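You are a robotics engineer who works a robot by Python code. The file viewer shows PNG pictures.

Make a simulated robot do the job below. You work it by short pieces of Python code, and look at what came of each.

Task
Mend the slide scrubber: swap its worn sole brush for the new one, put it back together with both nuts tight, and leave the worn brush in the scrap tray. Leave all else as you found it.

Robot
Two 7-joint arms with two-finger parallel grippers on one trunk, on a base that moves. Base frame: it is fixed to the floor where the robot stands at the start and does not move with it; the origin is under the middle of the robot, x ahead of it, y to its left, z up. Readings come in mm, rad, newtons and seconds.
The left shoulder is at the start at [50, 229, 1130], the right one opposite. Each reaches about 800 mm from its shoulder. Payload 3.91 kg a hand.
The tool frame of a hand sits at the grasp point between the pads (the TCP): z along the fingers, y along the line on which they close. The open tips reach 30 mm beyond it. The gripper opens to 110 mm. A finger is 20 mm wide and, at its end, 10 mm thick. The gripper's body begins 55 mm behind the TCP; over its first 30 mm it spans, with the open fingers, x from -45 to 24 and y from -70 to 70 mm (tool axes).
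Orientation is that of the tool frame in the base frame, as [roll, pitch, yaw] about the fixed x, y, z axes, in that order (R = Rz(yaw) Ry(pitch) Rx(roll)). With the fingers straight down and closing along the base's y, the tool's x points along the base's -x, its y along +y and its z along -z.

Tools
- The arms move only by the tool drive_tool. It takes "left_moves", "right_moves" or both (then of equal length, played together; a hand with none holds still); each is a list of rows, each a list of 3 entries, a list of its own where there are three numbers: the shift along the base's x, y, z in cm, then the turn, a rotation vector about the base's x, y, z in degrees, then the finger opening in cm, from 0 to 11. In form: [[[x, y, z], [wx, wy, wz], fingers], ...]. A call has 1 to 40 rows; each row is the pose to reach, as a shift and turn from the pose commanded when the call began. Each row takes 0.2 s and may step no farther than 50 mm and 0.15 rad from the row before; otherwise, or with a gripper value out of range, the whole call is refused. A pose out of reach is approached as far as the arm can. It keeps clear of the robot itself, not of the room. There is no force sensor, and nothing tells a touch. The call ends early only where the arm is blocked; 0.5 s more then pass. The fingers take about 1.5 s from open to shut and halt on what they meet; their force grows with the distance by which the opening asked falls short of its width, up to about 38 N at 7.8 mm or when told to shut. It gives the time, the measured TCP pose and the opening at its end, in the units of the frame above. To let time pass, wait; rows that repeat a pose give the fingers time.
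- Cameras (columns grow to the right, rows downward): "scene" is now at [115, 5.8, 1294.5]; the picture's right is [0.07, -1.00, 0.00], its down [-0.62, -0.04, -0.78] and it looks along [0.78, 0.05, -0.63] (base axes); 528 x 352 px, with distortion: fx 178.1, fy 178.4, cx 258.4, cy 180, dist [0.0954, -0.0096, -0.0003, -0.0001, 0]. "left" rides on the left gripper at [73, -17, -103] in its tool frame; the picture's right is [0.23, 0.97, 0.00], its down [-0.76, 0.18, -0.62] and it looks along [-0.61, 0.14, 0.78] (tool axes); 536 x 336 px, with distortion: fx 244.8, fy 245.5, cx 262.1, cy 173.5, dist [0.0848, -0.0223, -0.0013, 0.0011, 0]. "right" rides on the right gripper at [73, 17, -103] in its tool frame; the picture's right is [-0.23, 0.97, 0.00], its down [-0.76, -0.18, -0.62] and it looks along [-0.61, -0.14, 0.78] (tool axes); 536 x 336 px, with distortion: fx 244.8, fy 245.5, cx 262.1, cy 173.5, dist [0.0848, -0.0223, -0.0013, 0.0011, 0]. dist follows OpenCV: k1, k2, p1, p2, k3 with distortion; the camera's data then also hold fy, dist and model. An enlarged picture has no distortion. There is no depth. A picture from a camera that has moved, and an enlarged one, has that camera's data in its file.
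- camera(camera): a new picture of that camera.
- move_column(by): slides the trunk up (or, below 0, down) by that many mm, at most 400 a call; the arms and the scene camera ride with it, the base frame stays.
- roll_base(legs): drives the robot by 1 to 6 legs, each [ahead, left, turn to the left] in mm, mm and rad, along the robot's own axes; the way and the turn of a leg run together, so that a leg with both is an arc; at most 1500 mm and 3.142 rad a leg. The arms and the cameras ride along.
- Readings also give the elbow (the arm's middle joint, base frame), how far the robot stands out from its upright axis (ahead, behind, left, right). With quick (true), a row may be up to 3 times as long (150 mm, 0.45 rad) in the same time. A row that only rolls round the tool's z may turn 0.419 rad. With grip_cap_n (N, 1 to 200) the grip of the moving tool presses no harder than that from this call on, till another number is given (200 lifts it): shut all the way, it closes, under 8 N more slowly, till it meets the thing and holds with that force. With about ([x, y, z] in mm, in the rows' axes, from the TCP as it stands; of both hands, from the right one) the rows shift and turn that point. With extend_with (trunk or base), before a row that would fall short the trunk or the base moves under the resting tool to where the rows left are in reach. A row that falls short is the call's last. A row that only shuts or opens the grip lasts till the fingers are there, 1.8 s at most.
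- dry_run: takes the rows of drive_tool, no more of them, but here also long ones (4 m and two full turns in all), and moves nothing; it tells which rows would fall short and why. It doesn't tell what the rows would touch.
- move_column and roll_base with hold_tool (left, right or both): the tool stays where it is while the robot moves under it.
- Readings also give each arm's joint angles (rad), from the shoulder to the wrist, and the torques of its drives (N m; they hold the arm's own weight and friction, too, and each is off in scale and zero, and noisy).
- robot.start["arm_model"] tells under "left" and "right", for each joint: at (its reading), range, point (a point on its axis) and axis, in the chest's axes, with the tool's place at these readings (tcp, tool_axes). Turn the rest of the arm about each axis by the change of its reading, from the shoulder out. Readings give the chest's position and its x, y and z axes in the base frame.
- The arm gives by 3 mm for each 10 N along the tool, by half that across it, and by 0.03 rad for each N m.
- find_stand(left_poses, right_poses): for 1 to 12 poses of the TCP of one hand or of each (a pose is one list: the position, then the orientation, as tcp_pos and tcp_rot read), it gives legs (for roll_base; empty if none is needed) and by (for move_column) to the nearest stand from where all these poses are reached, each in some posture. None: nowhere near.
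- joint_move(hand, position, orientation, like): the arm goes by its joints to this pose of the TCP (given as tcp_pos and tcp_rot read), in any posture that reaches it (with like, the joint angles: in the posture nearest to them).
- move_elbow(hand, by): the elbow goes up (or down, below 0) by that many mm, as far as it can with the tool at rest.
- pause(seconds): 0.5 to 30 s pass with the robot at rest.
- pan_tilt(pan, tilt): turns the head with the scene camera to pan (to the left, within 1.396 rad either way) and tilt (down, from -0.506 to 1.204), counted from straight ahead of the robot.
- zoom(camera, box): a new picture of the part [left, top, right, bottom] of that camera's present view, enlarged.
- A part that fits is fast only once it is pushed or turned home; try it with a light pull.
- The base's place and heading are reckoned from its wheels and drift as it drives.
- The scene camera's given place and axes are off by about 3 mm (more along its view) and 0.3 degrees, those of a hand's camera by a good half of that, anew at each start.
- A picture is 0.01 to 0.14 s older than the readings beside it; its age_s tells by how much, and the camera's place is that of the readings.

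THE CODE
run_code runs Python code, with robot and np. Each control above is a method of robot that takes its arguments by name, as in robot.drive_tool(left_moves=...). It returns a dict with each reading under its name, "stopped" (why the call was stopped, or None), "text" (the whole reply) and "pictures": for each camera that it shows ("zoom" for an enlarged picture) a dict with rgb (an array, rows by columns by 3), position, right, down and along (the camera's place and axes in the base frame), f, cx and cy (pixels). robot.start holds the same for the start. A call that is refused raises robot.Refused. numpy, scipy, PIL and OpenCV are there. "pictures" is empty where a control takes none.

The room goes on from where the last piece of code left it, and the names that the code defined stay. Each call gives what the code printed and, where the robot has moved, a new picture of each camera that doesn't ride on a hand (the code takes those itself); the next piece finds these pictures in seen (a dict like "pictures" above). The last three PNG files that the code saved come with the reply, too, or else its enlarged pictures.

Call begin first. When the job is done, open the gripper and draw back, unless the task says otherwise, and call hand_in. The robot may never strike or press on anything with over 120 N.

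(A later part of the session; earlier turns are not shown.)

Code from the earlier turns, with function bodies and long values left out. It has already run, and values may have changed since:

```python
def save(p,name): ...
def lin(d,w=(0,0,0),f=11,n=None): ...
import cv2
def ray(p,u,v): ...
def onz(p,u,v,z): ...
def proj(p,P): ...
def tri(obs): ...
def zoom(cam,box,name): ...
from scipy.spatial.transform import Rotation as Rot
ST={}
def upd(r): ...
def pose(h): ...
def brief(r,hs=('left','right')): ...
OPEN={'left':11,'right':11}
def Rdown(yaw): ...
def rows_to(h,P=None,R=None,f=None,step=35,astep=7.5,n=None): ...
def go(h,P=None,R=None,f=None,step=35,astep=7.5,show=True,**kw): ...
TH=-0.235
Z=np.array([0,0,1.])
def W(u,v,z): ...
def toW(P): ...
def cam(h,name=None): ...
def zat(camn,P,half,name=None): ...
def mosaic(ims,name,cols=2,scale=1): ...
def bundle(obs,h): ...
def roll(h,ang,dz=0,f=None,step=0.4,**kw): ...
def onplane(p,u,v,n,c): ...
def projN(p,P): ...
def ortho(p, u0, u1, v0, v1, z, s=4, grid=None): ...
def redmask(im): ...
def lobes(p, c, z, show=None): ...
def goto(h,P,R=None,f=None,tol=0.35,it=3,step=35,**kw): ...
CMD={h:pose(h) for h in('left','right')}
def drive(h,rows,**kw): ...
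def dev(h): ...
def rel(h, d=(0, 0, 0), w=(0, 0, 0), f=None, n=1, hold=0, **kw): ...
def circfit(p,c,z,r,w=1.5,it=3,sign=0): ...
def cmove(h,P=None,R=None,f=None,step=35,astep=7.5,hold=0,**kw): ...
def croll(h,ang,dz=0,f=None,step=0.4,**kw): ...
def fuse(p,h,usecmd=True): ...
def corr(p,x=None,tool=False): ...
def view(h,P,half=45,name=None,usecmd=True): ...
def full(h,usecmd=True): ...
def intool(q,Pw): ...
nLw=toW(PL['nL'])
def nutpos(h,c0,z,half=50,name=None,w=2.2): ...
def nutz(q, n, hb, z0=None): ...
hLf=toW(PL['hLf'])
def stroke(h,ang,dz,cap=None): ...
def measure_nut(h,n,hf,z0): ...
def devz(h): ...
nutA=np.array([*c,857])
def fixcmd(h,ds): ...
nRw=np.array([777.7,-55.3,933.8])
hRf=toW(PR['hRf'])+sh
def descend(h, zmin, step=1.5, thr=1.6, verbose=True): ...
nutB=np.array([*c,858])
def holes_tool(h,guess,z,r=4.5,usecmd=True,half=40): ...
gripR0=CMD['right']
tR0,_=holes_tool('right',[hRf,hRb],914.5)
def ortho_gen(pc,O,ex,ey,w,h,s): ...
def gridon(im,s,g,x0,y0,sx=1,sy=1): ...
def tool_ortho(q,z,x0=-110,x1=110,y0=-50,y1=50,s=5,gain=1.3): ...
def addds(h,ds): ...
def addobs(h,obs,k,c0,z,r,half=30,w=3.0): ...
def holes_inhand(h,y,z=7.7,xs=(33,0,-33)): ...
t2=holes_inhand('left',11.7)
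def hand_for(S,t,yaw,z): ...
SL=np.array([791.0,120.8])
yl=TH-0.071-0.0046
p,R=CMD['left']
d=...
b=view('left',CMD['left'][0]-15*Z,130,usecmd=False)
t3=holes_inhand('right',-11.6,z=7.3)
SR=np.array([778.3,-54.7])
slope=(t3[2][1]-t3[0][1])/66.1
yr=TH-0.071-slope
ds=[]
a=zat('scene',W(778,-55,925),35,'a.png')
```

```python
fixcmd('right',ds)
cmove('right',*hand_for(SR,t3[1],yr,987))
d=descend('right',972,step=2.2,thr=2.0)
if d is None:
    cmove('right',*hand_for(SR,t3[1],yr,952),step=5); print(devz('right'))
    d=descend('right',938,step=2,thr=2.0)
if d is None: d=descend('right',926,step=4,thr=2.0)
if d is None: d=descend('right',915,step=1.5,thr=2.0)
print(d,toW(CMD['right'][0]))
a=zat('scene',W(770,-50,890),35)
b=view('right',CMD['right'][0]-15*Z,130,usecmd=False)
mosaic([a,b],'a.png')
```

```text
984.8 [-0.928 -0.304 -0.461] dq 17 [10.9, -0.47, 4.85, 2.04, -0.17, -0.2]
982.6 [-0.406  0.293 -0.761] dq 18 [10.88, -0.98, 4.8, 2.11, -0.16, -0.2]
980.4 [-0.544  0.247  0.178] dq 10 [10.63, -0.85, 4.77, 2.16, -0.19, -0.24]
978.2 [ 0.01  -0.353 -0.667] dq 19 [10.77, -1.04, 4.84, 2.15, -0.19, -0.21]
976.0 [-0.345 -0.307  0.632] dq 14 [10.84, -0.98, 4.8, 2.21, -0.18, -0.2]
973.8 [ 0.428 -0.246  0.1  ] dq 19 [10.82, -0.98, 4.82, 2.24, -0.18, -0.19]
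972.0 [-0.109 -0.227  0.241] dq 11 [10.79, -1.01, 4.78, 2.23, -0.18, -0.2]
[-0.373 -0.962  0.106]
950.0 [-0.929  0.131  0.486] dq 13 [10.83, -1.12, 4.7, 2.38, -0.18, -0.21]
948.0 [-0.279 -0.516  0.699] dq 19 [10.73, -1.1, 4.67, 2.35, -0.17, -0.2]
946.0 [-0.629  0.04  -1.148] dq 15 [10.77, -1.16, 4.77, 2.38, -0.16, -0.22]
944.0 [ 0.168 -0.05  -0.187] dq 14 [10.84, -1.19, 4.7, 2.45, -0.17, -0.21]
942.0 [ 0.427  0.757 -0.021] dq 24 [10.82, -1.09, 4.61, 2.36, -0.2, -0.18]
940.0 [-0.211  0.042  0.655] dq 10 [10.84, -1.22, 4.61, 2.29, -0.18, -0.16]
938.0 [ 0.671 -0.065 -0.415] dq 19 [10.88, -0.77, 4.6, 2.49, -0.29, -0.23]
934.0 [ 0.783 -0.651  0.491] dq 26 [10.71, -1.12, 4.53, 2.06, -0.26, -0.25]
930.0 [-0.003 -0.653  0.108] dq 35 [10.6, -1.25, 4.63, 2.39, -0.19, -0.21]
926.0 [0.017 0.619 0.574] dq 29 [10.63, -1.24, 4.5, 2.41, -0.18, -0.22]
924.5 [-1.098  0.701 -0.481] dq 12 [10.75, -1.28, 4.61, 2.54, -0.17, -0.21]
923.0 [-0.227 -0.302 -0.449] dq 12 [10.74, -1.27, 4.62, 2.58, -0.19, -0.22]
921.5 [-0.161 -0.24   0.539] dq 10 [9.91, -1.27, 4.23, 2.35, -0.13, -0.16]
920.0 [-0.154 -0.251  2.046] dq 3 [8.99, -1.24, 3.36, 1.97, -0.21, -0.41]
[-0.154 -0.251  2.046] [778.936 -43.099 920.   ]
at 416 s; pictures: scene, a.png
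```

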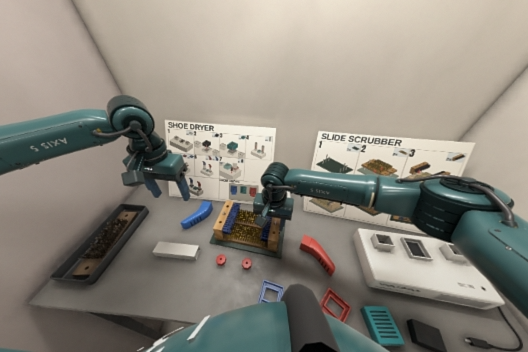

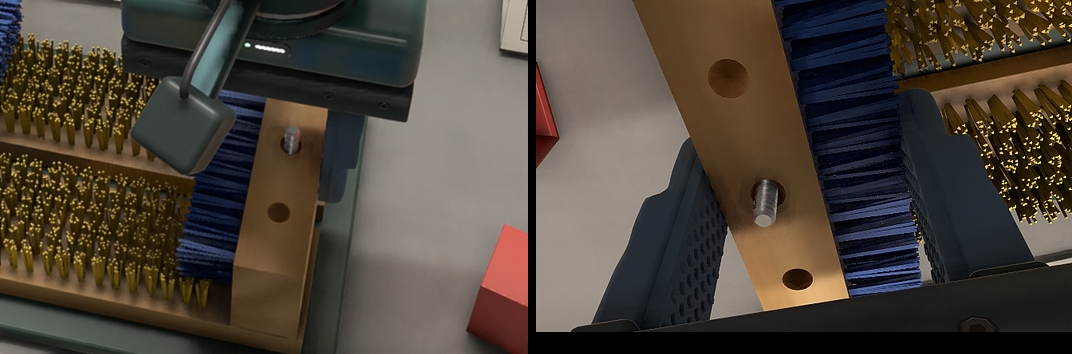

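```python
rel('right',(0,0,1.8)); rel('right',f=5.6); rel('right',f=7.0)
rel('right',(0,0,45),n=4)
def survey(h,S,zt,zb,hf,yaws,zh=962):
    ob={'s':[],'f':[]};ims=[]
    for i,yaw in enumerate(yaws):
        if i==0: cmove(h,W(S[0],S[1],zh),Rdown(yaw),f=5)
        else: croll(h,yaw-yaws[i-1])
        q=view(h,W(S[0],S[1],zt),25); ims.append(q)
        res=circfit(q,S,zt,2.0,w=1.3)
        if res: 
            c,rad,fr=res; print('stud',c,'r %.2f fr %.2f'%(rad,fr),'tool',intool(q,[*c,zt]))
            if fr>0.5: ob['s'].append((q,*proj(corr(q),W(*c,zt))))
        q2=view(h,W(hf[0],hf[1],zb),35); q2['tcp']=q['tcp']
        res=circfit(q2,hf,zb,4.65,w=2.5)
        if res:
            c,rad,fr=res; print('  hole',c,'r %.2f fr %.2f'%(rad,fr))
            if fr>0.7: ob['f'].append((q2,*proj(corr(q2),W(*c,zb))))
    out={}
    for k in ob:
        if len(ob[k])>1:
            P,e=tri([(corr(p),u,v) for p,u,v in ob[k]]); out[k]=toW(P); print(k,out[k],e)
    return out,ims,ob
svR,ims,obR=survey('right',SR,926,914.3,hRf,[TH+0.3,TH+0.3-np.pi/2,TH+0.3-np.pi,TH+0.3-1.5*np.pi])
mosaic(ims,'a.png')
croll('right',1.5*np.pi-0.3)
```

```text
stud [778.481 -55.089] r 2.01 fr 0.96 tool [-0.407 -0.581 36.076]
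  hole [745.585 -52.988] r 4.72 fr 0.96
stud [778.2   -55.055] r 2.08 fr 0.76 tool [-0.367 -0.033 35.907]
  hole [745.843 -52.532] r 4.67 fr 1.00
stud [778.275 -54.19 ] r 2.02 fr 1.00 tool [ 0.381 -0.098 35.692]
  hole [746.156 -52.076] r 4.68 fr 1.00
stud [779.137 -54.993] r 2.09 fr 0.78 tool [ 0.827 -1.46  36.198]
  hole [746.874 -53.463] r 4.34 fr 0.36
s [778.538 -54.804 926.059] [array([4.7, 1.6]), array([ 6. , -2.9]), array([10.7, -2.8]), array([9.9, 3.9])]
f [745.764 -52.594 913.829] [array([4.7, 0.9]), array([-0.1, -1.8]), array([5. , 0.7])]
at 427 s; pictures: scene, a.png
```

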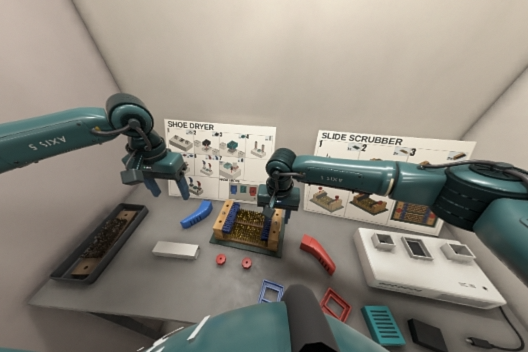

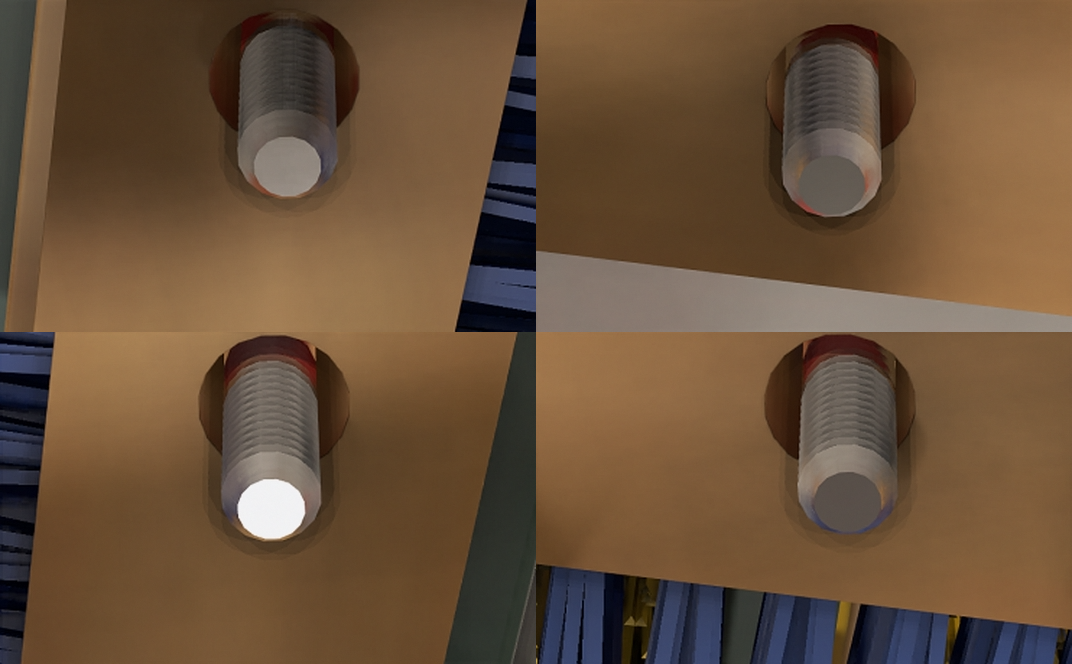

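```python
SR=svR['s'][:2]; hRf2=svR['f']
rel('right',(0,0,30))
cmove('right',W(nutB[0],nutB[1],990),Rdown(TH),f=4.6)
cmove('right',W(nutB[0],nutB[1],895),Rdown(TH),step=25)
cmove('right',W(nutB[0],nutB[1],874),Rdown(TH),step=8)
def nut_inhand(h,z=16.0,name=None):
    tp,R=CMD[h]
    q=view(h,tp+R.apply([0,0,z]),50,name); q2=dict(q); q2['tcp']=(W(800,0,900),Rdown(TH))
    c,rad,fr=circfit(q2,[800,0],900-z,3.3,w=2.2); t=intool(q2,[*c,900-z]); lb=lobes(q2,c,900-z-0.7)
    print('nut in tool',t,'r %.2f fr %.2f'%(rad,fr),'phase %.1f R %.2f res %.2f'%(lb['phase'],lb['r'],lb['res']))
    return t,q
t,q=nut_inhand('right')
cmove('right',CMD['right'][0]+CMD['right'][1].apply([t[0],t[1],0]))
t,q=nut_inhand('right')
rel('right',f=0); print(ST['right_opening'])
rel('right',(0,0,10),n=2); rel('right',(0,0,110),n=4)
tn,q=nut_inhand('right')
yawR=TH+0.35
ds=[]
for zz in(994,980,968):
    cmove('right',*hand_for(SR,tn,yawR,zz),step=25 if zz==994 else 7); addds('right',ds)
print(np.array([np.r_[toW(d[:3]),toW(d[3:])*1000] for d in ds]))
def align(h,S,hf,tn):
    # where the stud is relative to the nut's axis, by the block's front hole
    q=view(h,W(*hf),35); c,rad,fr=circfit(q,hf,hf[2],4.65,w=2.5)
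    st=c+(np.array(S[:2])-hf[:2])
    tp,R=q['tcp']; nb_=toW(tp+R.apply([tn[0],tn[1],35.5]))
    print('hole r %.2f fr %.2f'%(rad,fr),'stud - nut',st-nb_[:2],'hand z',tp[2])
    return st-nb_[:2]
e=align('right',SR,hRf2,tn)
b=view('right',W(*SR,926),90,'a.png')
```

```text
nut in tool [-0.646  0.059 16.   ] r 3.41 fr 1.00 phase -21.6 R 14.41 res 0.08
nut in tool [ 0.494 -0.043 16.   ] r 3.41 fr 0.99 phase -21.6 R 14.41 res 0.06
26.6
nut in tool [ 0.556 -0.544 16.   ] r 3.37 fr 1.00 phase 7.9 R 12.24 res 0.85
[[ 0.78   0.146 -0.365  1.286 -2.118  1.505]
 [-0.598  0.452 -0.565 -1.466 -2.471  0.447]
 [ 0.072 -0.156  1.18   1.155 -2.009  0.857]]
hole r 4.72 fr 0.90 stud - nut [ 0.11  -0.268] hand z 968.7867491439406
at 438 s; pictures: scene, a.png
```

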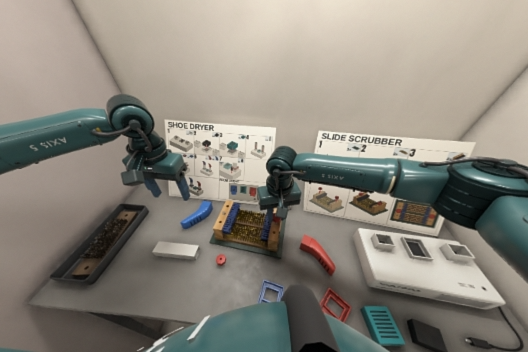

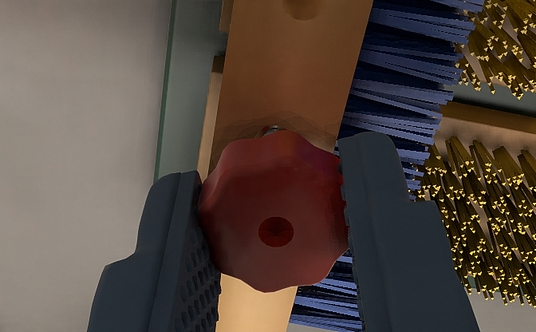

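```python
rel('right',(e[0],e[1],-4.5),n=2)
e=align('right',SR,hRf2,tn)
if np.linalg.norm(e)>0.4:
    rel('right',(e[0]*0.8,e[1]*0.8,0)); e=align('right',SR,hRf2,tn)
d=descend('right',949,step=1.5,thr=1.9)
print(d,toW(CMD['right'][0]))
t,q=nut_inhand('right')
b=view('right',W(*SR,926),90,usecmd=False)
a=zat('scene',W(*SR,920),25)
mosaic([a,b],'a.png')
```

```text
hole r 4.70 fr 0.88 stud - nut [ 0.121 -0.054] hand z 962.9411526161294
962.0 [-0.21  -0.263 -0.253] dq 7 [10.48, -0.9, 4.54, 1.97, -0.17, -0.22]
960.5 [-0.341 -0.355  0.098] dq 16 [10.43, -0.94, 4.52, 2.02, -0.16, -0.2]
959.0 [ 0.173 -0.045  0.616] dq 11 [10.15, -0.99, 4.22, 1.87, -0.18, -0.23]
957.5 [0.346 0.207 0.658] dq 21 [9.74, -0.62, 3.94, 2.98, 0.18, -0.09]
956.0 [-0.216 -0.262  0.192] dq 9 [9.48, -1.19, 3.89, 2.72, 0.31, 0.06]
954.5 [ 0.006 -0.107 -0.456] dq 25 [10.12, -0.93, 4.24, 2.34, -0.01, -0.08]
953.0 [0.276 0.204 0.647] dq 18 [9.58, -0.62, 3.91, 3.19, 0.25, -0.03]
951.5 [0.173 0.667 0.846] dq 20 [10.21, -0.75, 4.16, 3.11, 0.18, -0.34]
950.0 [0.13  0.624 2.315] dq 4 [8.95, -0.67, 3.52, 3.3, 0.33, -0.13]
[0.13  0.624 2.315] [778.984 -54.371 950.   ]
nut in tool [ 0.523 -0.535 16.   ] r 3.37 fr 1.00 phase -21.8 R 13.15 res 0.25
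at 442 s; pictures: scene, a.png
```

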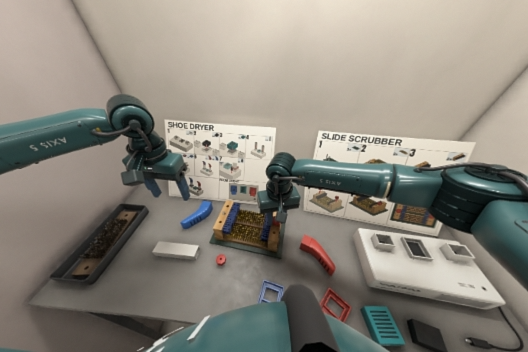

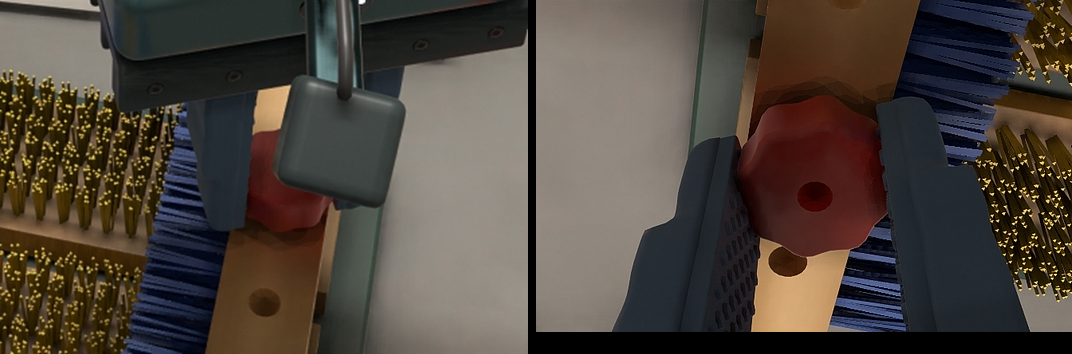

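```python
def turn_about(h,tn,ang,dz,step=0.14):
    p0,R0=CMD[h]; off=R0.apply([tn[0],tn[1],0]); n=int(np.ceil(abs(ang)/step)); rows=[]
    for i in range(1,n+1):
        a=ang*i/n; d=off-Rot.from_rotvec([0,0,a]).apply(off)+Z*dz*i/n
        rows.append([[float(x) for x in d/10],[0,0,float(np.degrees(a))],OPEN[h]])
    return drive(h,rows)
rel('right',(0,0,0.7))
turnR=0
for k in range(3):
    turn_about('right',tn,-np.pi/2,-0.25); turnR+=90; print(*dev('right'),ST['right_opening'],ST['right_joint torques'],ST['right_joint angles'][6])
rel('right',f=4.6)
croll('right',1.5*np.pi)
cmove('right',W(SR[0],SR[1],951.5),Rdown(yawR))
nRw2=np.array([SR[0],SR[1],hRf2[2]+(nRw[2]-hRf[2])]); print(nRw2)
rise,tl,dW,lb,qb=measure_nut('right',nRw2,hRf2,nRw2[2]+2.5)
save(qb,'a.png')
```

```text
[-0.233 -0.002  0.85 ] [-4.65   1.049  6.198] 26.6 [9.43, -1.58, 4.33, 3.03, 0.08, -0.61, 0.25] -0.632
[-0.288  0.204  1.1  ] [0.805 2.426 3.998] 26.6 [9.3, -1.21, 3.85, 2.89, -0.15, -0.1, 0.25] 0.918
[0.946 1.122 0.15 ] [ 4.993 -1.994  3.789] 26.6 [9.07, -0.76, 3.38, 3.33, -0.26, 0.33, 0.26] 2.431
[778.538 -54.804 932.732]
rise 3.31 off [-0.08  -0.073] side [ 0.008 -0.058] fit 4.73 0.96 3.37 1.00 tool [ 0.197 -0.426 15.572] phase -1.2 res 0.15
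at 455 s; pictures: scene, a.png
```

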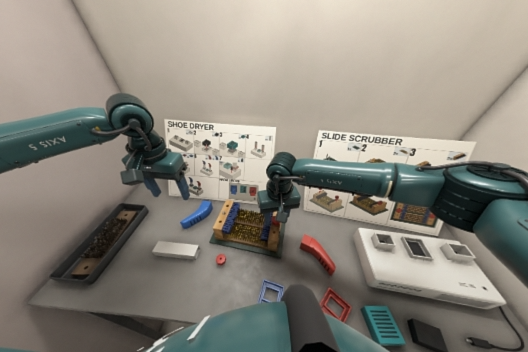

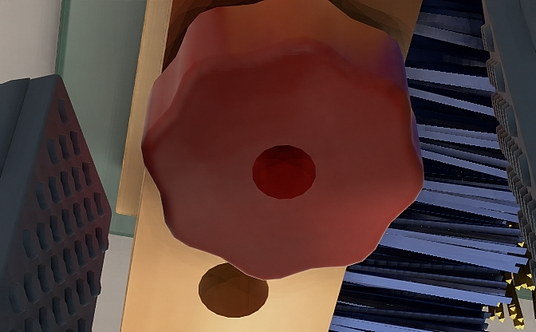

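```python
def screw(h,total,stepdeg,base,lim=0.22,verbose=True):
    done=0;log=[]
    while done<total-1e-6:
        s=min(stepdeg,total-done)
        croll(h,-np.radians(s),dz=-s/360.,step=0.2); done+=s
        tq=ST[h+'_joint torques'][6]; dy=dev(h)[1][2]
        log.append((done,tq,round(dy,1),ST[h+'_opening']))
        if abs(tq-base)>lim or dy>22: 
            print('rising',log); return done,True
    if verbose: print(log)
    return done,False
logR2=[(turnR,round(rise,2))]
for k in range(3):
    rel('right',(0.3*dW[0],0.3*dW[1],(15.3+dW[2])*0.7))
    rel('right',f=0); rel('right',(0,0,-0.6))
    done,hit=screw('right',270,45,0.24); turnR+=done
    if hit: break
    rel('right',f=4.6); croll('right',1.5*np.pi)
    rise,tl,dW,lb,qb=measure_nut('right',nRw2,hRf2,nRw2[2]+rise-0.75); logR2.append((turnR,round(rise,2)))
print(logR2,hit); save(qb,'a.png')
```

```text
[(45, 0.23, np.float64(3.8), 26.7), (90, 0.24, np.float64(1.2), 26.7), (135, 0.22, np.float64(6.6), 26.7), (180, 0.22, np.float64(2.0), 26.7), (225, 0.23, np.float64(3.4), 26.7), (270, 0.23, np.float64(-0.2), 26.7)]
rise 2.59 off [ 0.374 -0.511] side [ 0.001 -0.006] fit 4.73 1.00 3.34 1.00 tool [-0.281 -0.303 14.697] phase -1.0 res 0.20
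[(45, 0.24, np.float64(2.8), 26.8), (90, 0.26, np.float64(-4.8), 26.8), (135, 0.25, np.float64(0.6), 26.8), (180, 0.25, np.float64(-4.0), 26.8), (225, 0.26, np.float64(1.4), 26.8), (270, 0.26, np.float64(-0.2), 26.8)]
rise 1.57 off [-0.407 -0.212] side [ 0.011 -0.073] fit 4.71 0.99 3.33 1.00 tool [ 0.424  0.233 14.985] phase -1.9 res 0.14
[(45, 0.23, np.float64(-0.2), 26.6), (90, 0.23, np.float64(3.2), 26.6), (135, 0.25, np.float64(2.6), 26.6), (180, 0.26, np.float64(0.0), 26.6), (225, 0.2, np.float64(6.4), 26.6), (270, 0.24, np.float64(0.8), 26.6)]
rise 1.15 off [ 0.057 -0.396] side [ 0.004 -0.027] fit 4.72 0.99 3.36 1.00 tool [-0.195 -0.493 14.688] phase -1.5 res 0.22
[(270, np.float64(3.31)), (540, np.float64(2.59)), (810, np.float64(1.57)), (1080, np.float64(1.15))] False
at 490 s; pictures: scene, a.png
```

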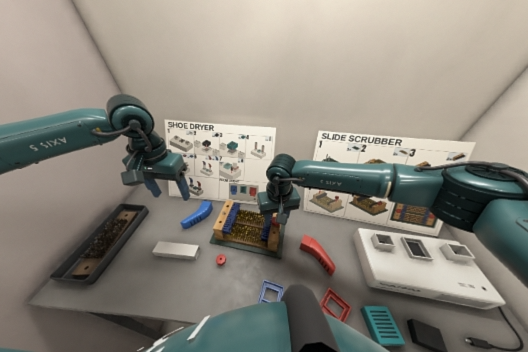

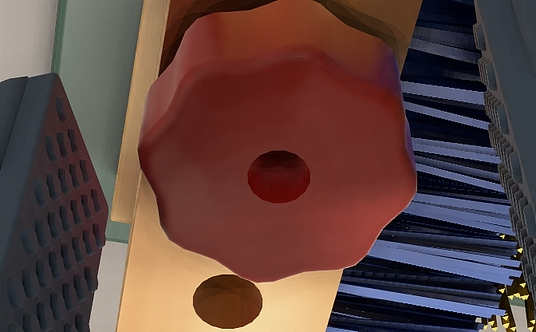

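```python
refS=zat('scene',W(740,40,870),65)
for k in range(3):
    rel('right',(0.3*dW[0],0.3*dW[1],(15.6+dW[2])*0.7))
    rel('right',f=0); rel('right',(0,0,-0.4))
    done,hit=screw('right',270,10,0.24,lim=0.11); turnR+=done
    if hit: break
    rel('right',f=4.6); croll('right',1.5*np.pi)
    rise,tl,dW,lb,qb=measure_nut('right',nRw2,hRf2,nRw2[2]+rise-0.75); logR2.append((turnR,round(rise,2)))
    if rise<-0.3: break
print(logR2,hit,turnR)
now=zat('scene',W(740,40,870),65)
b=view('right',W(*SR,926),110,usecmd=False)
mosaic([refS,now,b],'a.png')
```

```text
[(10, 0.23, np.float64(2.9), 26.8), (20, 0.25, np.float64(4.5), 26.8), (30, 0.23, np.float64(5.0), 26.8), (40, 0.19, np.float64(6.5), 26.8), (50, 0.24, np.float64(6.1), 26.8), (60, 0.25, np.float64(6.6), 26.8), (70, 0.23, np.float64(7.1), 26.8), (80, 0.23, np.float64(5.7), 26.8), (90, 0.23, np.float64(3.2), 26.8), (100, 0.25, np.float64(4.7), 26.8), (110, 0.23, np.float64(6.3), 26.8), (120, 0.24, np.float64(6.8), 26.8), (130, 0.24, np.float64(6.3), 26.8), (140, 0.24, np.float64(4.9), 26.8), (150, 0.23, np.float64(0.4), 26.8), (160, 0.25, np.float64(1.9), 26.8), (170, 0.23, np.float64(1.5), 26.8), (180, 0.23, np.float64(4.0), 26.8), (190, 0.24, np.float64(2.5), 26.8), (200, 0.24, np.float64(0.1), 26.8), (210, 0.24, np.float64(2.6), 26.8), (220, 0.23, np.float64(-0.9), 26.8), (230, 0.22, np.float64(2.7), 26.8), (240, 0.25, np.float64(1.2), 26.8), (250, 0.25, np.float64(5.7), 26.8), (260, 0.26, np.float64(2.3), 26.8), (270, 0.23, np.float64(4.8), 26.8)]
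rise 0.10 off [ 0.302 -0.615] side [ 0.002 -0.011] fit 4.71 1.00 3.33 1.00 tool [-0.002 -0.247 15.133] phase -1.5 res 0.18
rising [(10, 0.24, np.float64(0.9), 26.6), (20, 0.25, np.float64(3.5), 26.6), (30, 0.24, np.float64(2.0), 26.6), (40, 0.28, np.float64(1.5), 26.6), (50, 0.31, np.float64(4.1), 26.6), (60, 0.34, np.float64(7.6), 26.6), (70, 0.35, np.float64(12.1), 26.6), (80, 0.4, np.float64(5.7), 26.6)]
[(270, np.float64(3.31)), (540, np.float64(2.59)), (810, np.float64(1.57)), (1080, np.float64(1.15)), (1350, np.float64(0.1))] True 1430
at 515 s; pictures: scene, a.png
```

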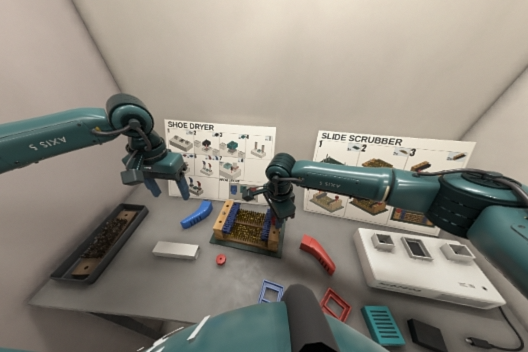

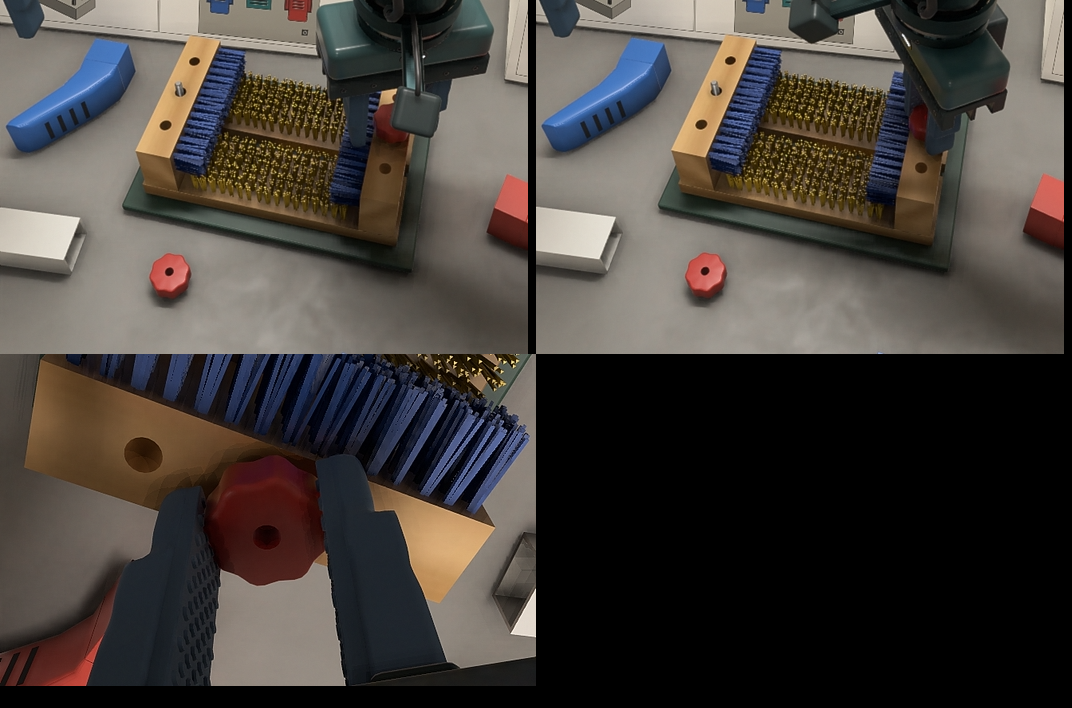

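```python
def plate_shift(ref,now,P,half=22,refP=None):
    out=[]
    for Pq in ([P] if refP is None else [P,refP]):
        a=ortho(ref,Pq[0]-half,Pq[0]+half,Pq[1]-half,Pq[1]+half,Pq[2],4).astype(np.float32).mean(2)
        b=ortho(now,Pq[0]-half,Pq[0]+half,Pq[1]-half,Pq[1]+half,Pq[2],4).astype(np.float32).mean(2)
        (dx,dy),resp=cv2.phaseCorrelate(a,b,cv2.createHanningWindow(a.shape[::-1],cv2.CV_32F))
        out.append(np.array([-dy/4,-dx/4]))
    return out[0] if refP is None else out[0]-out[1]
for k in range(8):
    croll('right',-np.radians(3)); turnR+=3
    now=zat('scene',W(740,40,870),65)
    sh=plate_shift(refS,now,np.array([717,150,846]),refP=np.array([662,94,857]))
    tq=ST['right_joint torques'][6]
    print(turnR,tq,'yaw dev %.1f'%dev('right')[1][2],ST['right_joint angles'][6],ST['right_opening'],'plate',sh)
    if tq-0.24>0.36 or np.linalg.norm(sh)>1.5: break
b=view('right',W(*SR,926),110,usecmd=False)
mosaic([now,b],'a.png')
```

```text
1433 0.4 yaw dev 10.0 -0.749 26.6 plate [0.152 0.097]
1436 0.41 yaw dev 12.4 -0.698 26.6 plate [ 0.007 -0.03 ]
1439 0.44 yaw dev 8.8 -0.644 26.6 plate [-0.08  -0.042]
1442 0.39 yaw dev 12.1 -0.595 26.6 plate [ 0.042 -0.126]
1445 0.42 yaw dev 9.5 -0.541 26.6 plate [ 0.051 -0.099]
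1448 0.45 yaw dev 12.8 -0.492 26.6 plate [0.053 0.172]
1451 0.47 yaw dev 7.2 -0.44 26.6 plate [0.027 0.071]
1454 0.46 yaw dev 12.5 -0.393 26.6 plate [-0.034  0.042]
at 519 s; pictures: scene, a.png
```

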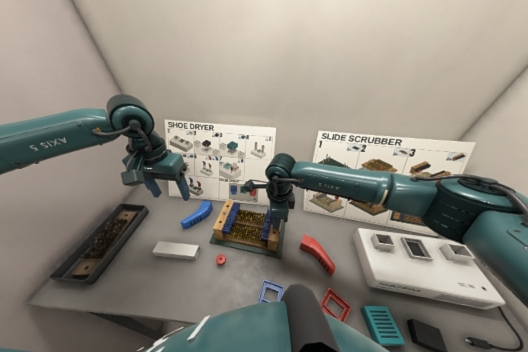

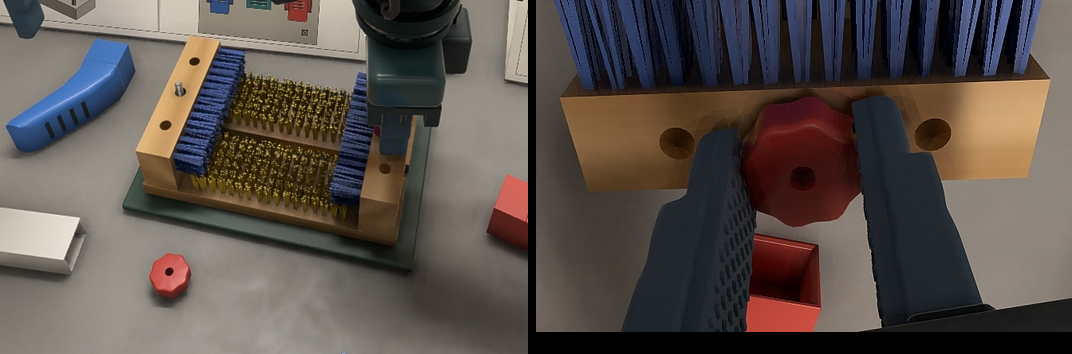

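```python
for k in range(12):
    croll('right',-np.radians(4)); turnR+=4
    now=zat('scene',W(740,40,870),65)
    sh=plate_shift(refS,now,np.array([717,150,846]),refP=np.array([662,94,857]))
    tq=ST['right_joint torques'][6]
    print(turnR,tq,'yaw dev %.1f'%dev('right')[1][2],ST['right_joint angles'][6],ST['right_opening'],'plate',sh)
    if tq-0.24>0.38 or np.linalg.norm(sh)>1.2: break
b=view('right',W(*SR,926),110,usecmd=False)
mosaic([now,b],'a.png')
```

```text
1458 0.5 yaw dev 10.4 -0.323 26.6 plate [-0.024  0.09 ]
1462 0.51 yaw dev 10.2 -0.255 26.6 plate [ 0.001 -0.035]
1466 0.52 yaw dev 13.0 -0.188 26.6 plate [0.063 0.026]
1470 0.51 yaw dev 8.8 -0.115 26.6 plate [0.066 0.005]
1474 0.52 yaw dev 13.6 -0.052 26.6 plate [0.046 0.019]
1478 0.55 yaw dev 12.4 0.017 26.6 plate [-0.036  0.117]
1482 0.56 yaw dev 13.2 0.086 26.6 plate [ 0.032 -0.01 ]
1486 0.58 yaw dev 12.1 0.155 26.6 plate [0.004 0.035]
1490 0.57 yaw dev 11.9 0.223 26.6 plate [ 0.047 -0.104]
1494 0.6 yaw dev 11.7 0.291 26.6 plate [-0.033  0.155]
1498 0.61 yaw dev 14.5 0.358 26.6 plate [-0.043  0.069]
1502 0.61 yaw dev 14.3 0.424 26.6 plate [-0.035  0.147]
at 525 s; pictures: scene, a.png
```

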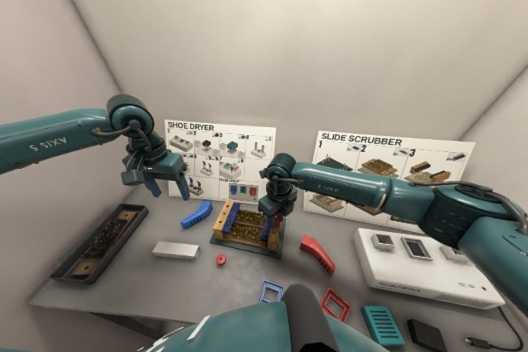

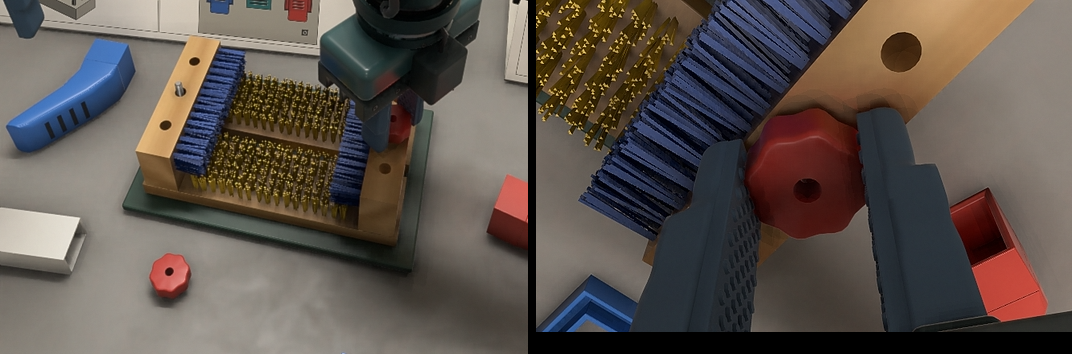

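```python
rel('right',w=(0,0,np.radians(15)),n=3); print('loosening',ST['right_joint torques'][6],dev('right')[1][2],ST['right_joint angles'][6])
print([upd(robot.pause(seconds=0.5))['right_joint torques'][6] for i in range(3)])
for k in range(4):
    croll('right',-np.radians(4)); print(ST['right_joint torques'][6],dev('right')[1][2],ST['right_joint angles'][6])
turnR+=1
```

```text
loosening -0.19 -10.495535916302279 0.194
[-0.05, 0.02, 0.07]
0.56 15.323880172233153 0.236
0.6 11.132950110862106 0.309
0.61 17.952652204309526 0.375
0.61 17.76254607293959 0.442
at 530 s; pictures: scene
```

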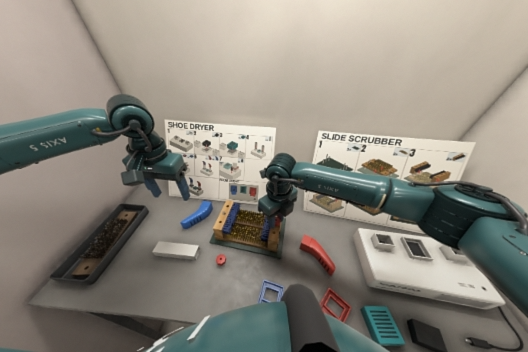

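```python
rel('right',f=4.6)
croll('right',np.radians(153))
rise,tl,dW,lb,qb=measure_nut('right',nRw2,hRf2,nRw2[2]-0.3)
rel('right',(0,0,50),n=3)
cmove('right',W(778,-55,1060),Rdown(TH))
cmove('right',W(700,-230,1090),Rdown(TH),f=11)
ds=[]
for P in (W(791,121,1040),W(791,121,1000),W(791,121,980)):
    cmove('left',P,Rdown(TH-0.35),f=5); addds('left',ds)
print(np.array([np.r_[toW(d[:3]),toW(d[3:])*1000] for d in ds])); fixcmd('left',ds)
svL,ims,obL=survey('left',SL,924,912.1,hLf,[TH-0.35+k*np.pi/2 for k in range(4)],zh=960)
mosaic(ims,'a.png')
croll('left',-1.5*np.pi+0.35)
```

```text
rise -0.22 off [-0.408 -0.325] side [ 0.025 -0.17 ] fit 4.70 1.00 3.35 0.99 tool [ 0.069  0.015 15.745] phase -20.0 res 0.10
[[-0.625 -1.929  0.592  6.996 -3.284 -3.612]
 [-0.624 -0.265 -0.389  4.793 -4.87  -0.842]
 [-1.313 -0.063 -0.31   3.989 -5.571 -0.694]]
stud [791.15  120.815] r 2.01 fr 0.97 tool [-0.143 -0.331 35.378]
  hole [757.984 122.888] r 4.70 fr 0.99
stud [790.848 120.367] r 2.06 fr 0.72 tool [ 0.805  0.126 35.582]
  hole [757.878 122.099] r 4.69 fr 1.00
stud [790.808 120.223] r 2.02 fr 1.00 tool [-0.398  1.27  35.455]
  hole [758.249 122.243] r 4.67 fr 1.00
stud [790.347 120.376] r 2.00 fr 0.99 tool [-0.84  -0.076 35.735]
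  hole [758.83  120.395] r 4.16 fr 0.25
s [790.769 120.462 924.15 ] [array([-6.7, -3.8]), array([1.5, 2.5]), array([-3.9,  2.2]), array([ 6.7, -0.8])]
f [757.932 122.504 911.58 ] [array([-5., -2.]), array([-1.6,  1.7]), array([-2.3, -0.2])]
at 546 s; pictures: scene, a.png
```

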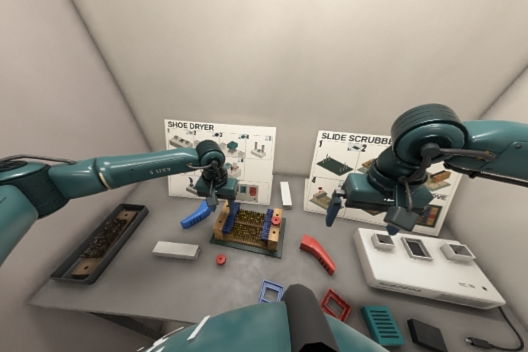

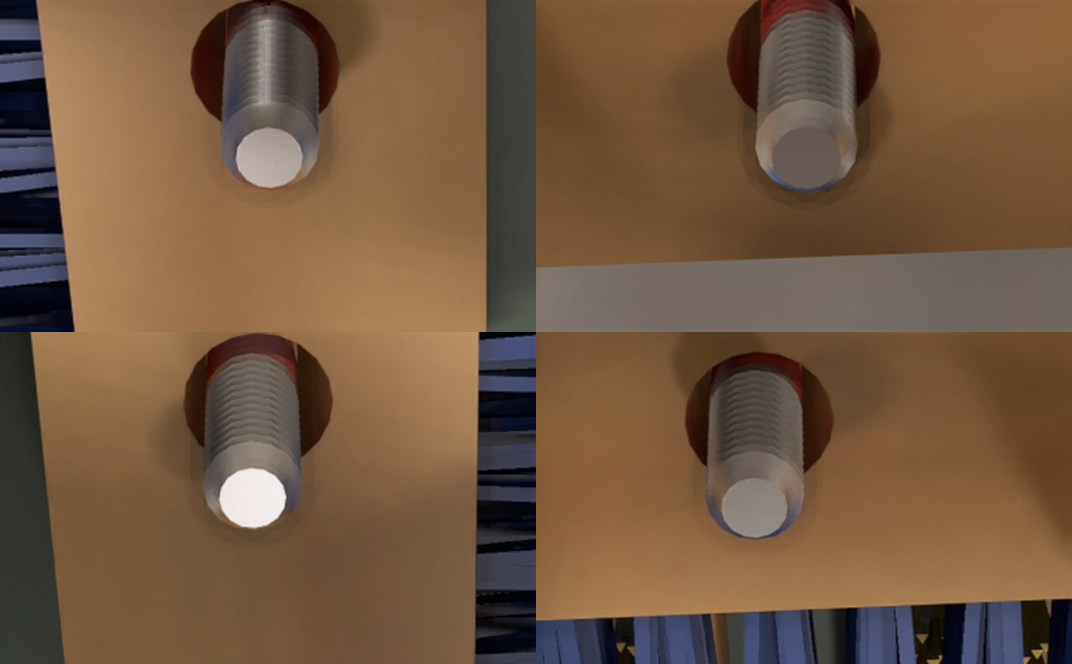

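```python
SL=svL['s'][:2]; hLf2=np.array([*svL['f'][:2],911.8]); hLf2[0]+=0.1
rel('left',(0,0,30))
cmove('left',W(nutA[0],nutA[1],990),Rdown(TH),f=4.6)
cmove('left',W(nutA[0],nutA[1],895),Rdown(TH),step=25)
cmove('left',W(nutA[0],nutA[1],873),Rdown(TH),step=8)
t,q=nut_inhand('left')
if np.hypot(t[0],t[1])>0.35:
    cmove('left',CMD['left'][0]+CMD['left'][1].apply([0.7*t[0],0.7*t[1],0]))
    t,q=nut_inhand('left')
rel('left',f=0); print(ST['left_opening'])
rel('left',(0,0,10),n=2); rel('left',(0,0,110),n=4)
tn,q=nut_inhand('left')
yawL=TH-0.35
ds=[]
for zz in(992,978,966):
    cmove('left',*hand_for(SL,tn,yawL,zz),step=25 if zz==992 else 7); addds('left',ds)
print(np.array([np.r_[toW(d[:3]),toW(d[3:])*1000] for d in ds]))
e=align('left',SL,hLf2,tn)
rel('left',(e[0]*0.8,e[1]*0.8,-4),n=2)
e=align('left',SL,hLf2,tn)
b=view('left',W(*SL,926),90,'a.png')
```

```text
nut in tool [-1.437 -0.095 16.   ] r 3.37 fr 1.00 phase -21.9 R 14.43 res 0.04
nut in tool [-0.501 -0.444 16.   ] r 3.38 fr 1.00 phase -21.8 R 14.46 res 0.04
26.7
nut in tool [ 0.008  0.232 16.   ] r 3.34 fr 1.00 phase 20.3 R 12.68 res 0.67
[[-0.247  0.498  0.664 -5.104  2.941  1.69 ]
 [ 0.43   0.964 -0.902 -4.927  2.017  3.05 ]
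 [ 0.56   0.798  0.596 -2.958  1.818  3.379]]
hole r 4.73 fr 0.99 stud - nut [-0.092 -1.091] hand z 966.3972593017405
hole r 4.72 fr 0.99 stud - nut [0.476 0.823] hand z 962.1809044454266
at 557 s; pictures: scene, a.png
```

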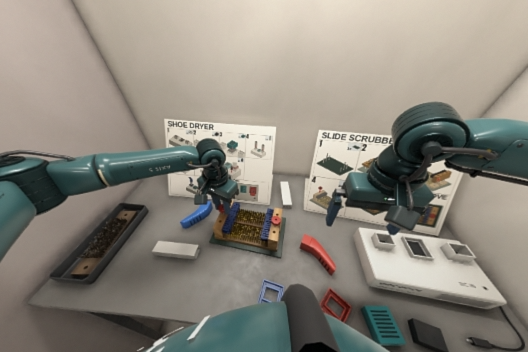

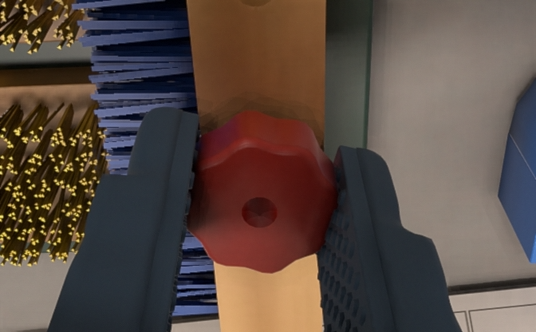

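```python
for k in range(4):
    if np.linalg.norm(e)<0.45: break
    rel('left',(e[0]*0.45,e[1]*0.45,-0.3)); e=align('left',SL,hLf2,tn)
print(toW(CMD['left'][0]))
d=descend('left',947.5,step=1.5,thr=1.9)
print(d,toW(CMD['left'][0]))
t,q=nut_inhand('left')
b=view('left',W(*SL,926),90,usecmd=False)
a=zat('scene',W(*SL,920),25)
mosaic([a,b],'a.png')
```

```text
hole r 4.72 fr 0.97 stud - nut [0.013 0.921] hand z 962.1745215188852
hole r 4.71 fr 0.96 stud - nut [-0.957 -0.029] hand z 961.1867245071821
hole r 4.71 fr 0.94 stud - nut [ 0.068 -0.038] hand z 961.1431462683449
[790.413 120.14  961.1  ]
959.6 [0.529 0.127 0.362] dq 14 [11.68, 1.11, 5.67, 1.09, -0.09, 0.05]
958.1 [0.095 0.892 0.509] dq 10 [11.41, 0.66, 6.1, 0.85, -0.1, 0.1]
956.6 [ 0.91   0.77  -0.142] dq 10 [11.23, 1.09, 5.66, 1.21, -0.02, 0.16]
955.1 [0.405 0.529 0.177] dq 15 [11.47, 1.29, 5.85, 1.07, -0.04, 0.17]
953.6 [0.087 0.246 0.247] dq 13 [11.45, 1.32, 5.68, 1.15, -0.07, 0.13]
952.1 [-0.081 -0.036  0.508] dq 5 [11.46, 0.73, 5.95, 1.13, -0.09, 0.07]
950.6 [ 0.74   0.815 -1.046] dq 25 [11.82, 1.37, 5.98, 1.59, 0.11, 0.31]
949.1 [0.729 0.86  0.476] dq 0 [10.56, 0.83, 5.05, 0.83, -0.06, 0.01]
947.6 [0.684 0.849 1.979] dq 6 [8.89, 0.59, 4.11, 0.6, -0.24, -0.18]
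[0.684 0.849 1.979] [790.413 120.14  947.6  ]
nut in tool [-0.011  0.257 16.   ] r 3.40 fr 0.89 phase 18.8 R 12.58 res 0.57
at 563 s; pictures: scene, a.png
```

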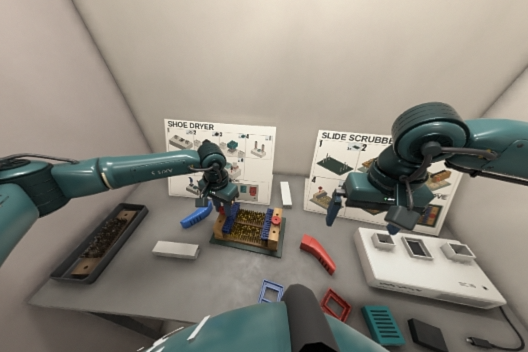

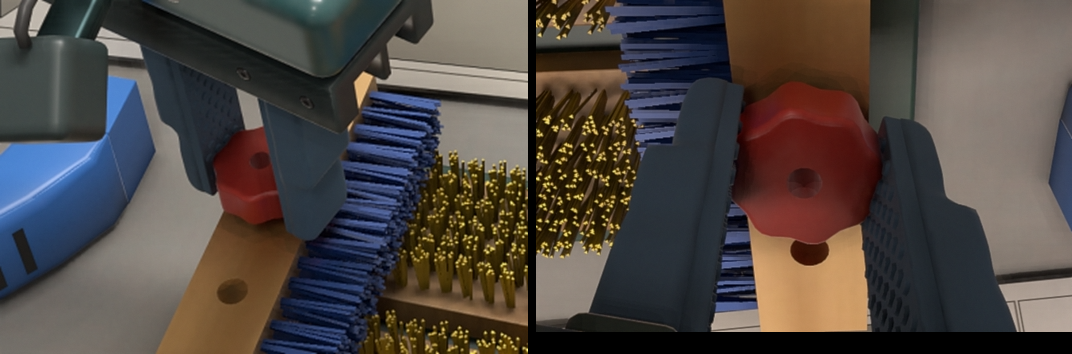

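```python
rel('left',(0,0,2.2)); rel('left',f=4.6)
nLw2=np.array([SL[0],SL[1],hLf2[2]+(nLw[2]-hLf[2])])
rise,tl,dW,lb,qb=measure_nut('left',nLw2,hLf2,nLw2[2]+3.3)
turnL=0;logL2=[(0,round(rise,2))];baseL=None
for k in range(4):
    rel('left',(0.3*dW[0],0.3*dW[1],(15.6+dW[2])*0.7))
    croll('left',1.5*np.pi)
    rel('left',f=0); rel('left',(0,0,-1.0 if k==0 else -0.5))
    if baseL is None:
        croll('left',-np.radians(45),dz=-0.12,step=0.2); baseL=ST['left_joint torques'][6]; print('base',baseL)
        done,hit=screw('left',225,45,baseL); done+=45
    else: done,hit=screw('left',270,45,baseL)
    turnL+=done
    if hit: break
    rel('left',f=4.6)
    rise,tl,dW,lb,qb=measure_nut('left',nLw2,hLf2,nLw2[2]+rise-0.75); logL2.append((turnL,round(rise,2)))
print(logL2,hit); save(qb,'a.png')
```

```text
rise 4.26 off [-0.776  0.117] side [0.016 0.123] fit 4.74 0.99 3.38 0.92 tool [ 0.617  0.119 13.686] phase 2.8 res 0.06
base -0.08
[(45, -0.09, np.float64(-3.0), 26.7), (90, -0.06, np.float64(-3.6), 26.7), (135, -0.09, np.float64(-2.2), 26.7), (180, -0.08, np.float64(-1.8), 26.7), (225, -0.09, np.float64(-1.6), 26.7)]
rise 3.49 off [-0.193  0.233] side [0.008 0.054] fit 4.74 0.99 3.35 0.90 tool [-0.862  0.636 14.488] phase 2.4 res 0.05
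[(45, -0.08, np.float64(-1.4), 26.9), (90, -0.07, np.float64(-6.0), 26.9), (135, -0.11, np.float64(-2.6), 26.9), (180, -0.08, np.float64(-5.2), 26.9), (225, -0.05, np.float64(1.2), 26.9), (270, -0.06, np.float64(-3.6), 26.9)]
rise 2.56 off [-0.667  0.282] side [0.015 0.105] fit 4.73 0.93 3.33 0.97 tool [ 0.239  0.13  15.583] phase 2.3 res 0.05
[(45, -0.12, np.float64(-5.4), 26.8), (90, -0.11, np.float64(-4.0), 26.8), (135, -0.07, np.float64(-2.6), 26.8), (180, -0.12, np.float64(-2.2), 26.8), (225, -0.13, np.float64(-7.8), 26.8), (270, -0.13, np.float64(-3.6), 26.8)]
rise 1.50 off [-0.512  0.352] side [0.013 0.097] fit 4.70 0.93 3.32 0.97 tool [ 0.384  0.224 14.65 ] phase 1.9 res 0.05
[(45, -0.11, np.float64(-5.4), 26.5), (90, -0.1, np.float64(0.0), 26.5), (135, -0.09, np.float64(-7.6), 26.5), (180, -0.09, np.float64(0.8), 26.5), (225, -0.05, np.float64(-3.8), 26.5), (270, -0.04, np.float64(0.4), 26.5)]
rise 0.89 off [-0.898 -0.111] side [0.01  0.071] fit 4.72 0.99 3.33 0.99 tool [-0.174 -0.163 14.549] phase 1.9 res 0.06
[(0, np.float64(4.26)), (270, np.float64(3.49)), (540, np.float64(2.56)), (810, np.float64(1.5)), (1080, np.float64(0.89))] False
at 612 s; pictures: scene, a.png
```

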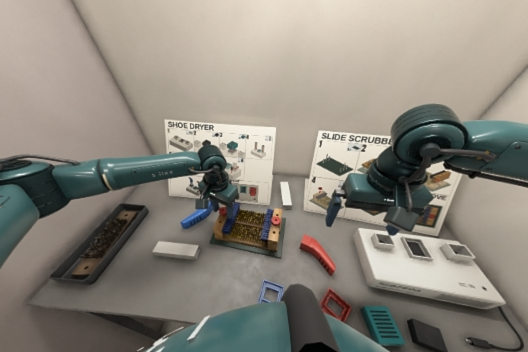

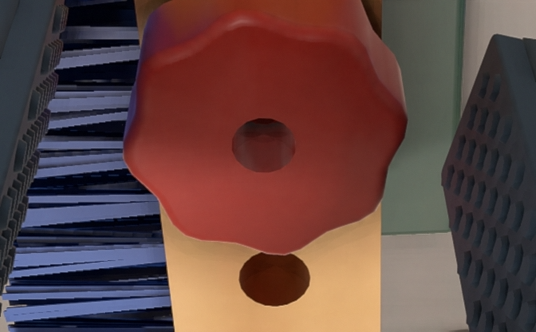

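```python
baseL=-0.09
for k in range(3):
    rel('left',(0.3*dW[0],0.3*dW[1],(15.8+dW[2])*0.7))
    croll('left',1.5*np.pi)
    rel('left',f=0); rel('left',(0,0,-0.4))
    refS=zat('scene',W(740,-40,870),75)
    done,hit=screw('left',270,15 if k==0 else 10,baseL,lim=0.13,verbose=False); turnL+=done
    if hit: break
    rel('left',f=4.6)
    rise,tl,dW,lb,qb=measure_nut('left',nLw2,hLf2,nLw2[2]+rise-0.75); logL2.append((turnL,round(rise,2)))
    if rise<-0.4: break
print(logL2,hit,turnL)
now=zat('scene',W(740,-40,870),75)
b=view('left',W(*SL,926),110,usecmd=False)
mosaic([refS,now,b],'a.png')
```

```text
rise 0.36 off [0.098 0.578] side [0.006 0.046] fit 4.72 0.90 3.34 0.86 tool [ 0.06  -0.01  16.326] phase 1.7 res 0.05
rising [(10, -0.08, np.float64(2.7), 26.9), (20, -0.1, np.float64(-4.7), 26.9), (30, -0.08, np.float64(1.8), 26.9), (40, -0.12, np.float64(0.3), 26.9), (50, -0.12, np.float64(-2.1), 26.9), (60, -0.16, np.float64(0.4), 26.9), (70, -0.17, np.float64(0.9), 26.9), (80, -0.2, np.float64(3.5), 26.9), (90, -0.27, np.float64(6.0), 26.9)]
[(0, np.float64(4.26)), (270, np.float64(3.49)), (540, np.float64(2.56)), (810, np.float64(1.5)), (1080, np.float64(0.89)), (1350, np.float64(0.36))] True 1440
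at 639 s; pictures: scene, a.png
```

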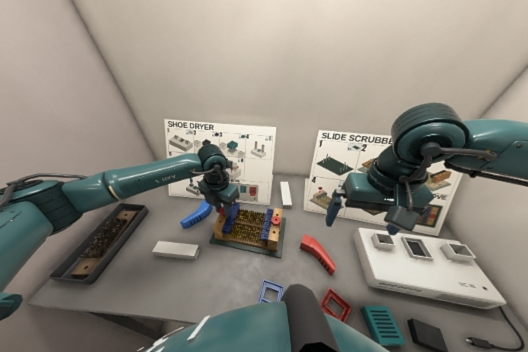

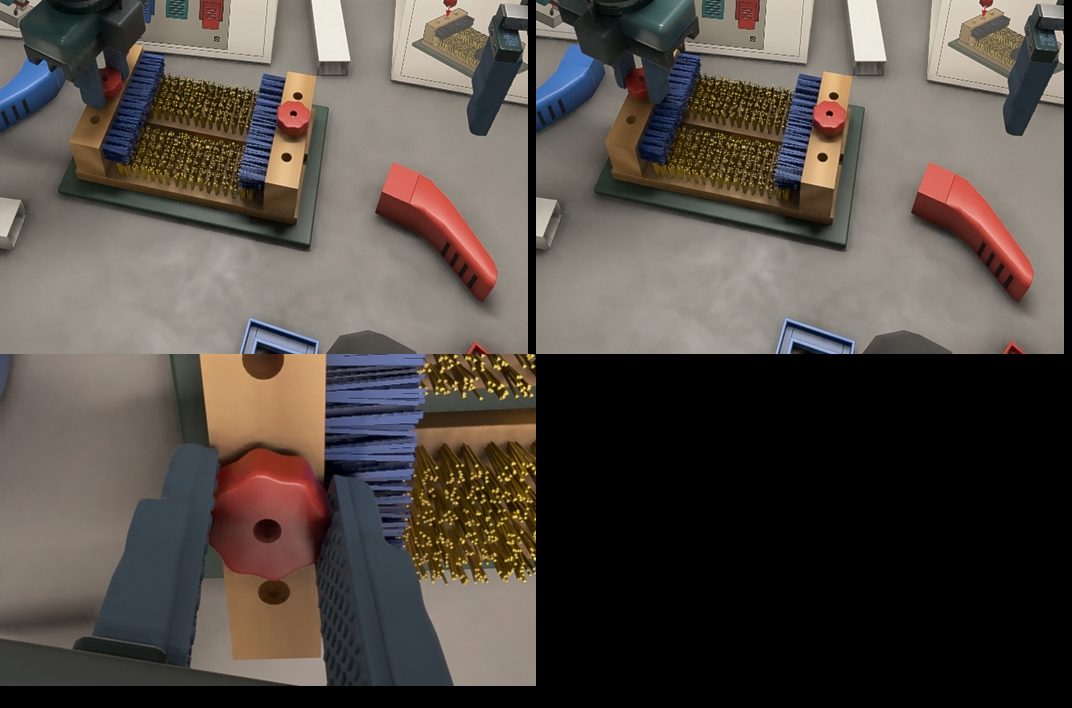

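```python
for k in range(13):
    croll('left',-np.radians(5)); turnL+=5
    now=zat('scene',W(740,-40,870),75)
    sh=plate_shift(refS,now,np.array([698,-86,846]),refP=np.array([735,-150,845]))
    tq=ST['left_joint torques'][6]
    print(turnL,tq,'yaw dev %.1f'%dev('left')[1][2],ST['left_joint angles'][6],ST['left_opening'],'plate',sh)
    if baseL-tq>0.39 or np.linalg.norm(sh)>1.5: break
b=view('left',W(*SL,926),110,usecmd=False)
mosaic([now,b],'a.png')
```

```text
1445 -0.21 yaw dev 6.3 0.517 26.9 plate [ 0.11  -0.028]
1450 -0.27 yaw dev 5.5 0.431 26.9 plate [-0.074  0.171]
1455 -0.23 yaw dev 4.8 0.347 26.9 plate [-0.097  0.097]
1460 -0.23 yaw dev 10.1 0.267 26.9 plate [-0.027 -0.039]
1465 -0.24 yaw dev 7.4 0.18 26.9 plate [ 0.07  -0.063]
1470 -0.27 yaw dev 11.6 0.096 26.9 plate [ 0.027 -0.061]
1475 -0.31 yaw dev 10.9 0.01 26.9 plate [0.075 0.022]
1480 -0.29 yaw dev 10.1 -0.077 26.9 plate [-0.007  0.019]
1485 -0.32 yaw dev 9.4 -0.162 26.9 plate [0.035 0.05 ]
1490 -0.3 yaw dev 11.7 -0.248 26.9 plate [-0.102  0.076]
1495 -0.34 yaw dev 13.0 -0.333 26.9 plate [-0.048 -0.059]
1500 -0.4 yaw dev 15.2 -0.419 26.9 plate [0.071 0.068]
1505 -0.33 yaw dev 5.5 -0.513 26.9 plate [-0.023 -0.03 ]
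at 646 s; pictures: scene, a.png
```

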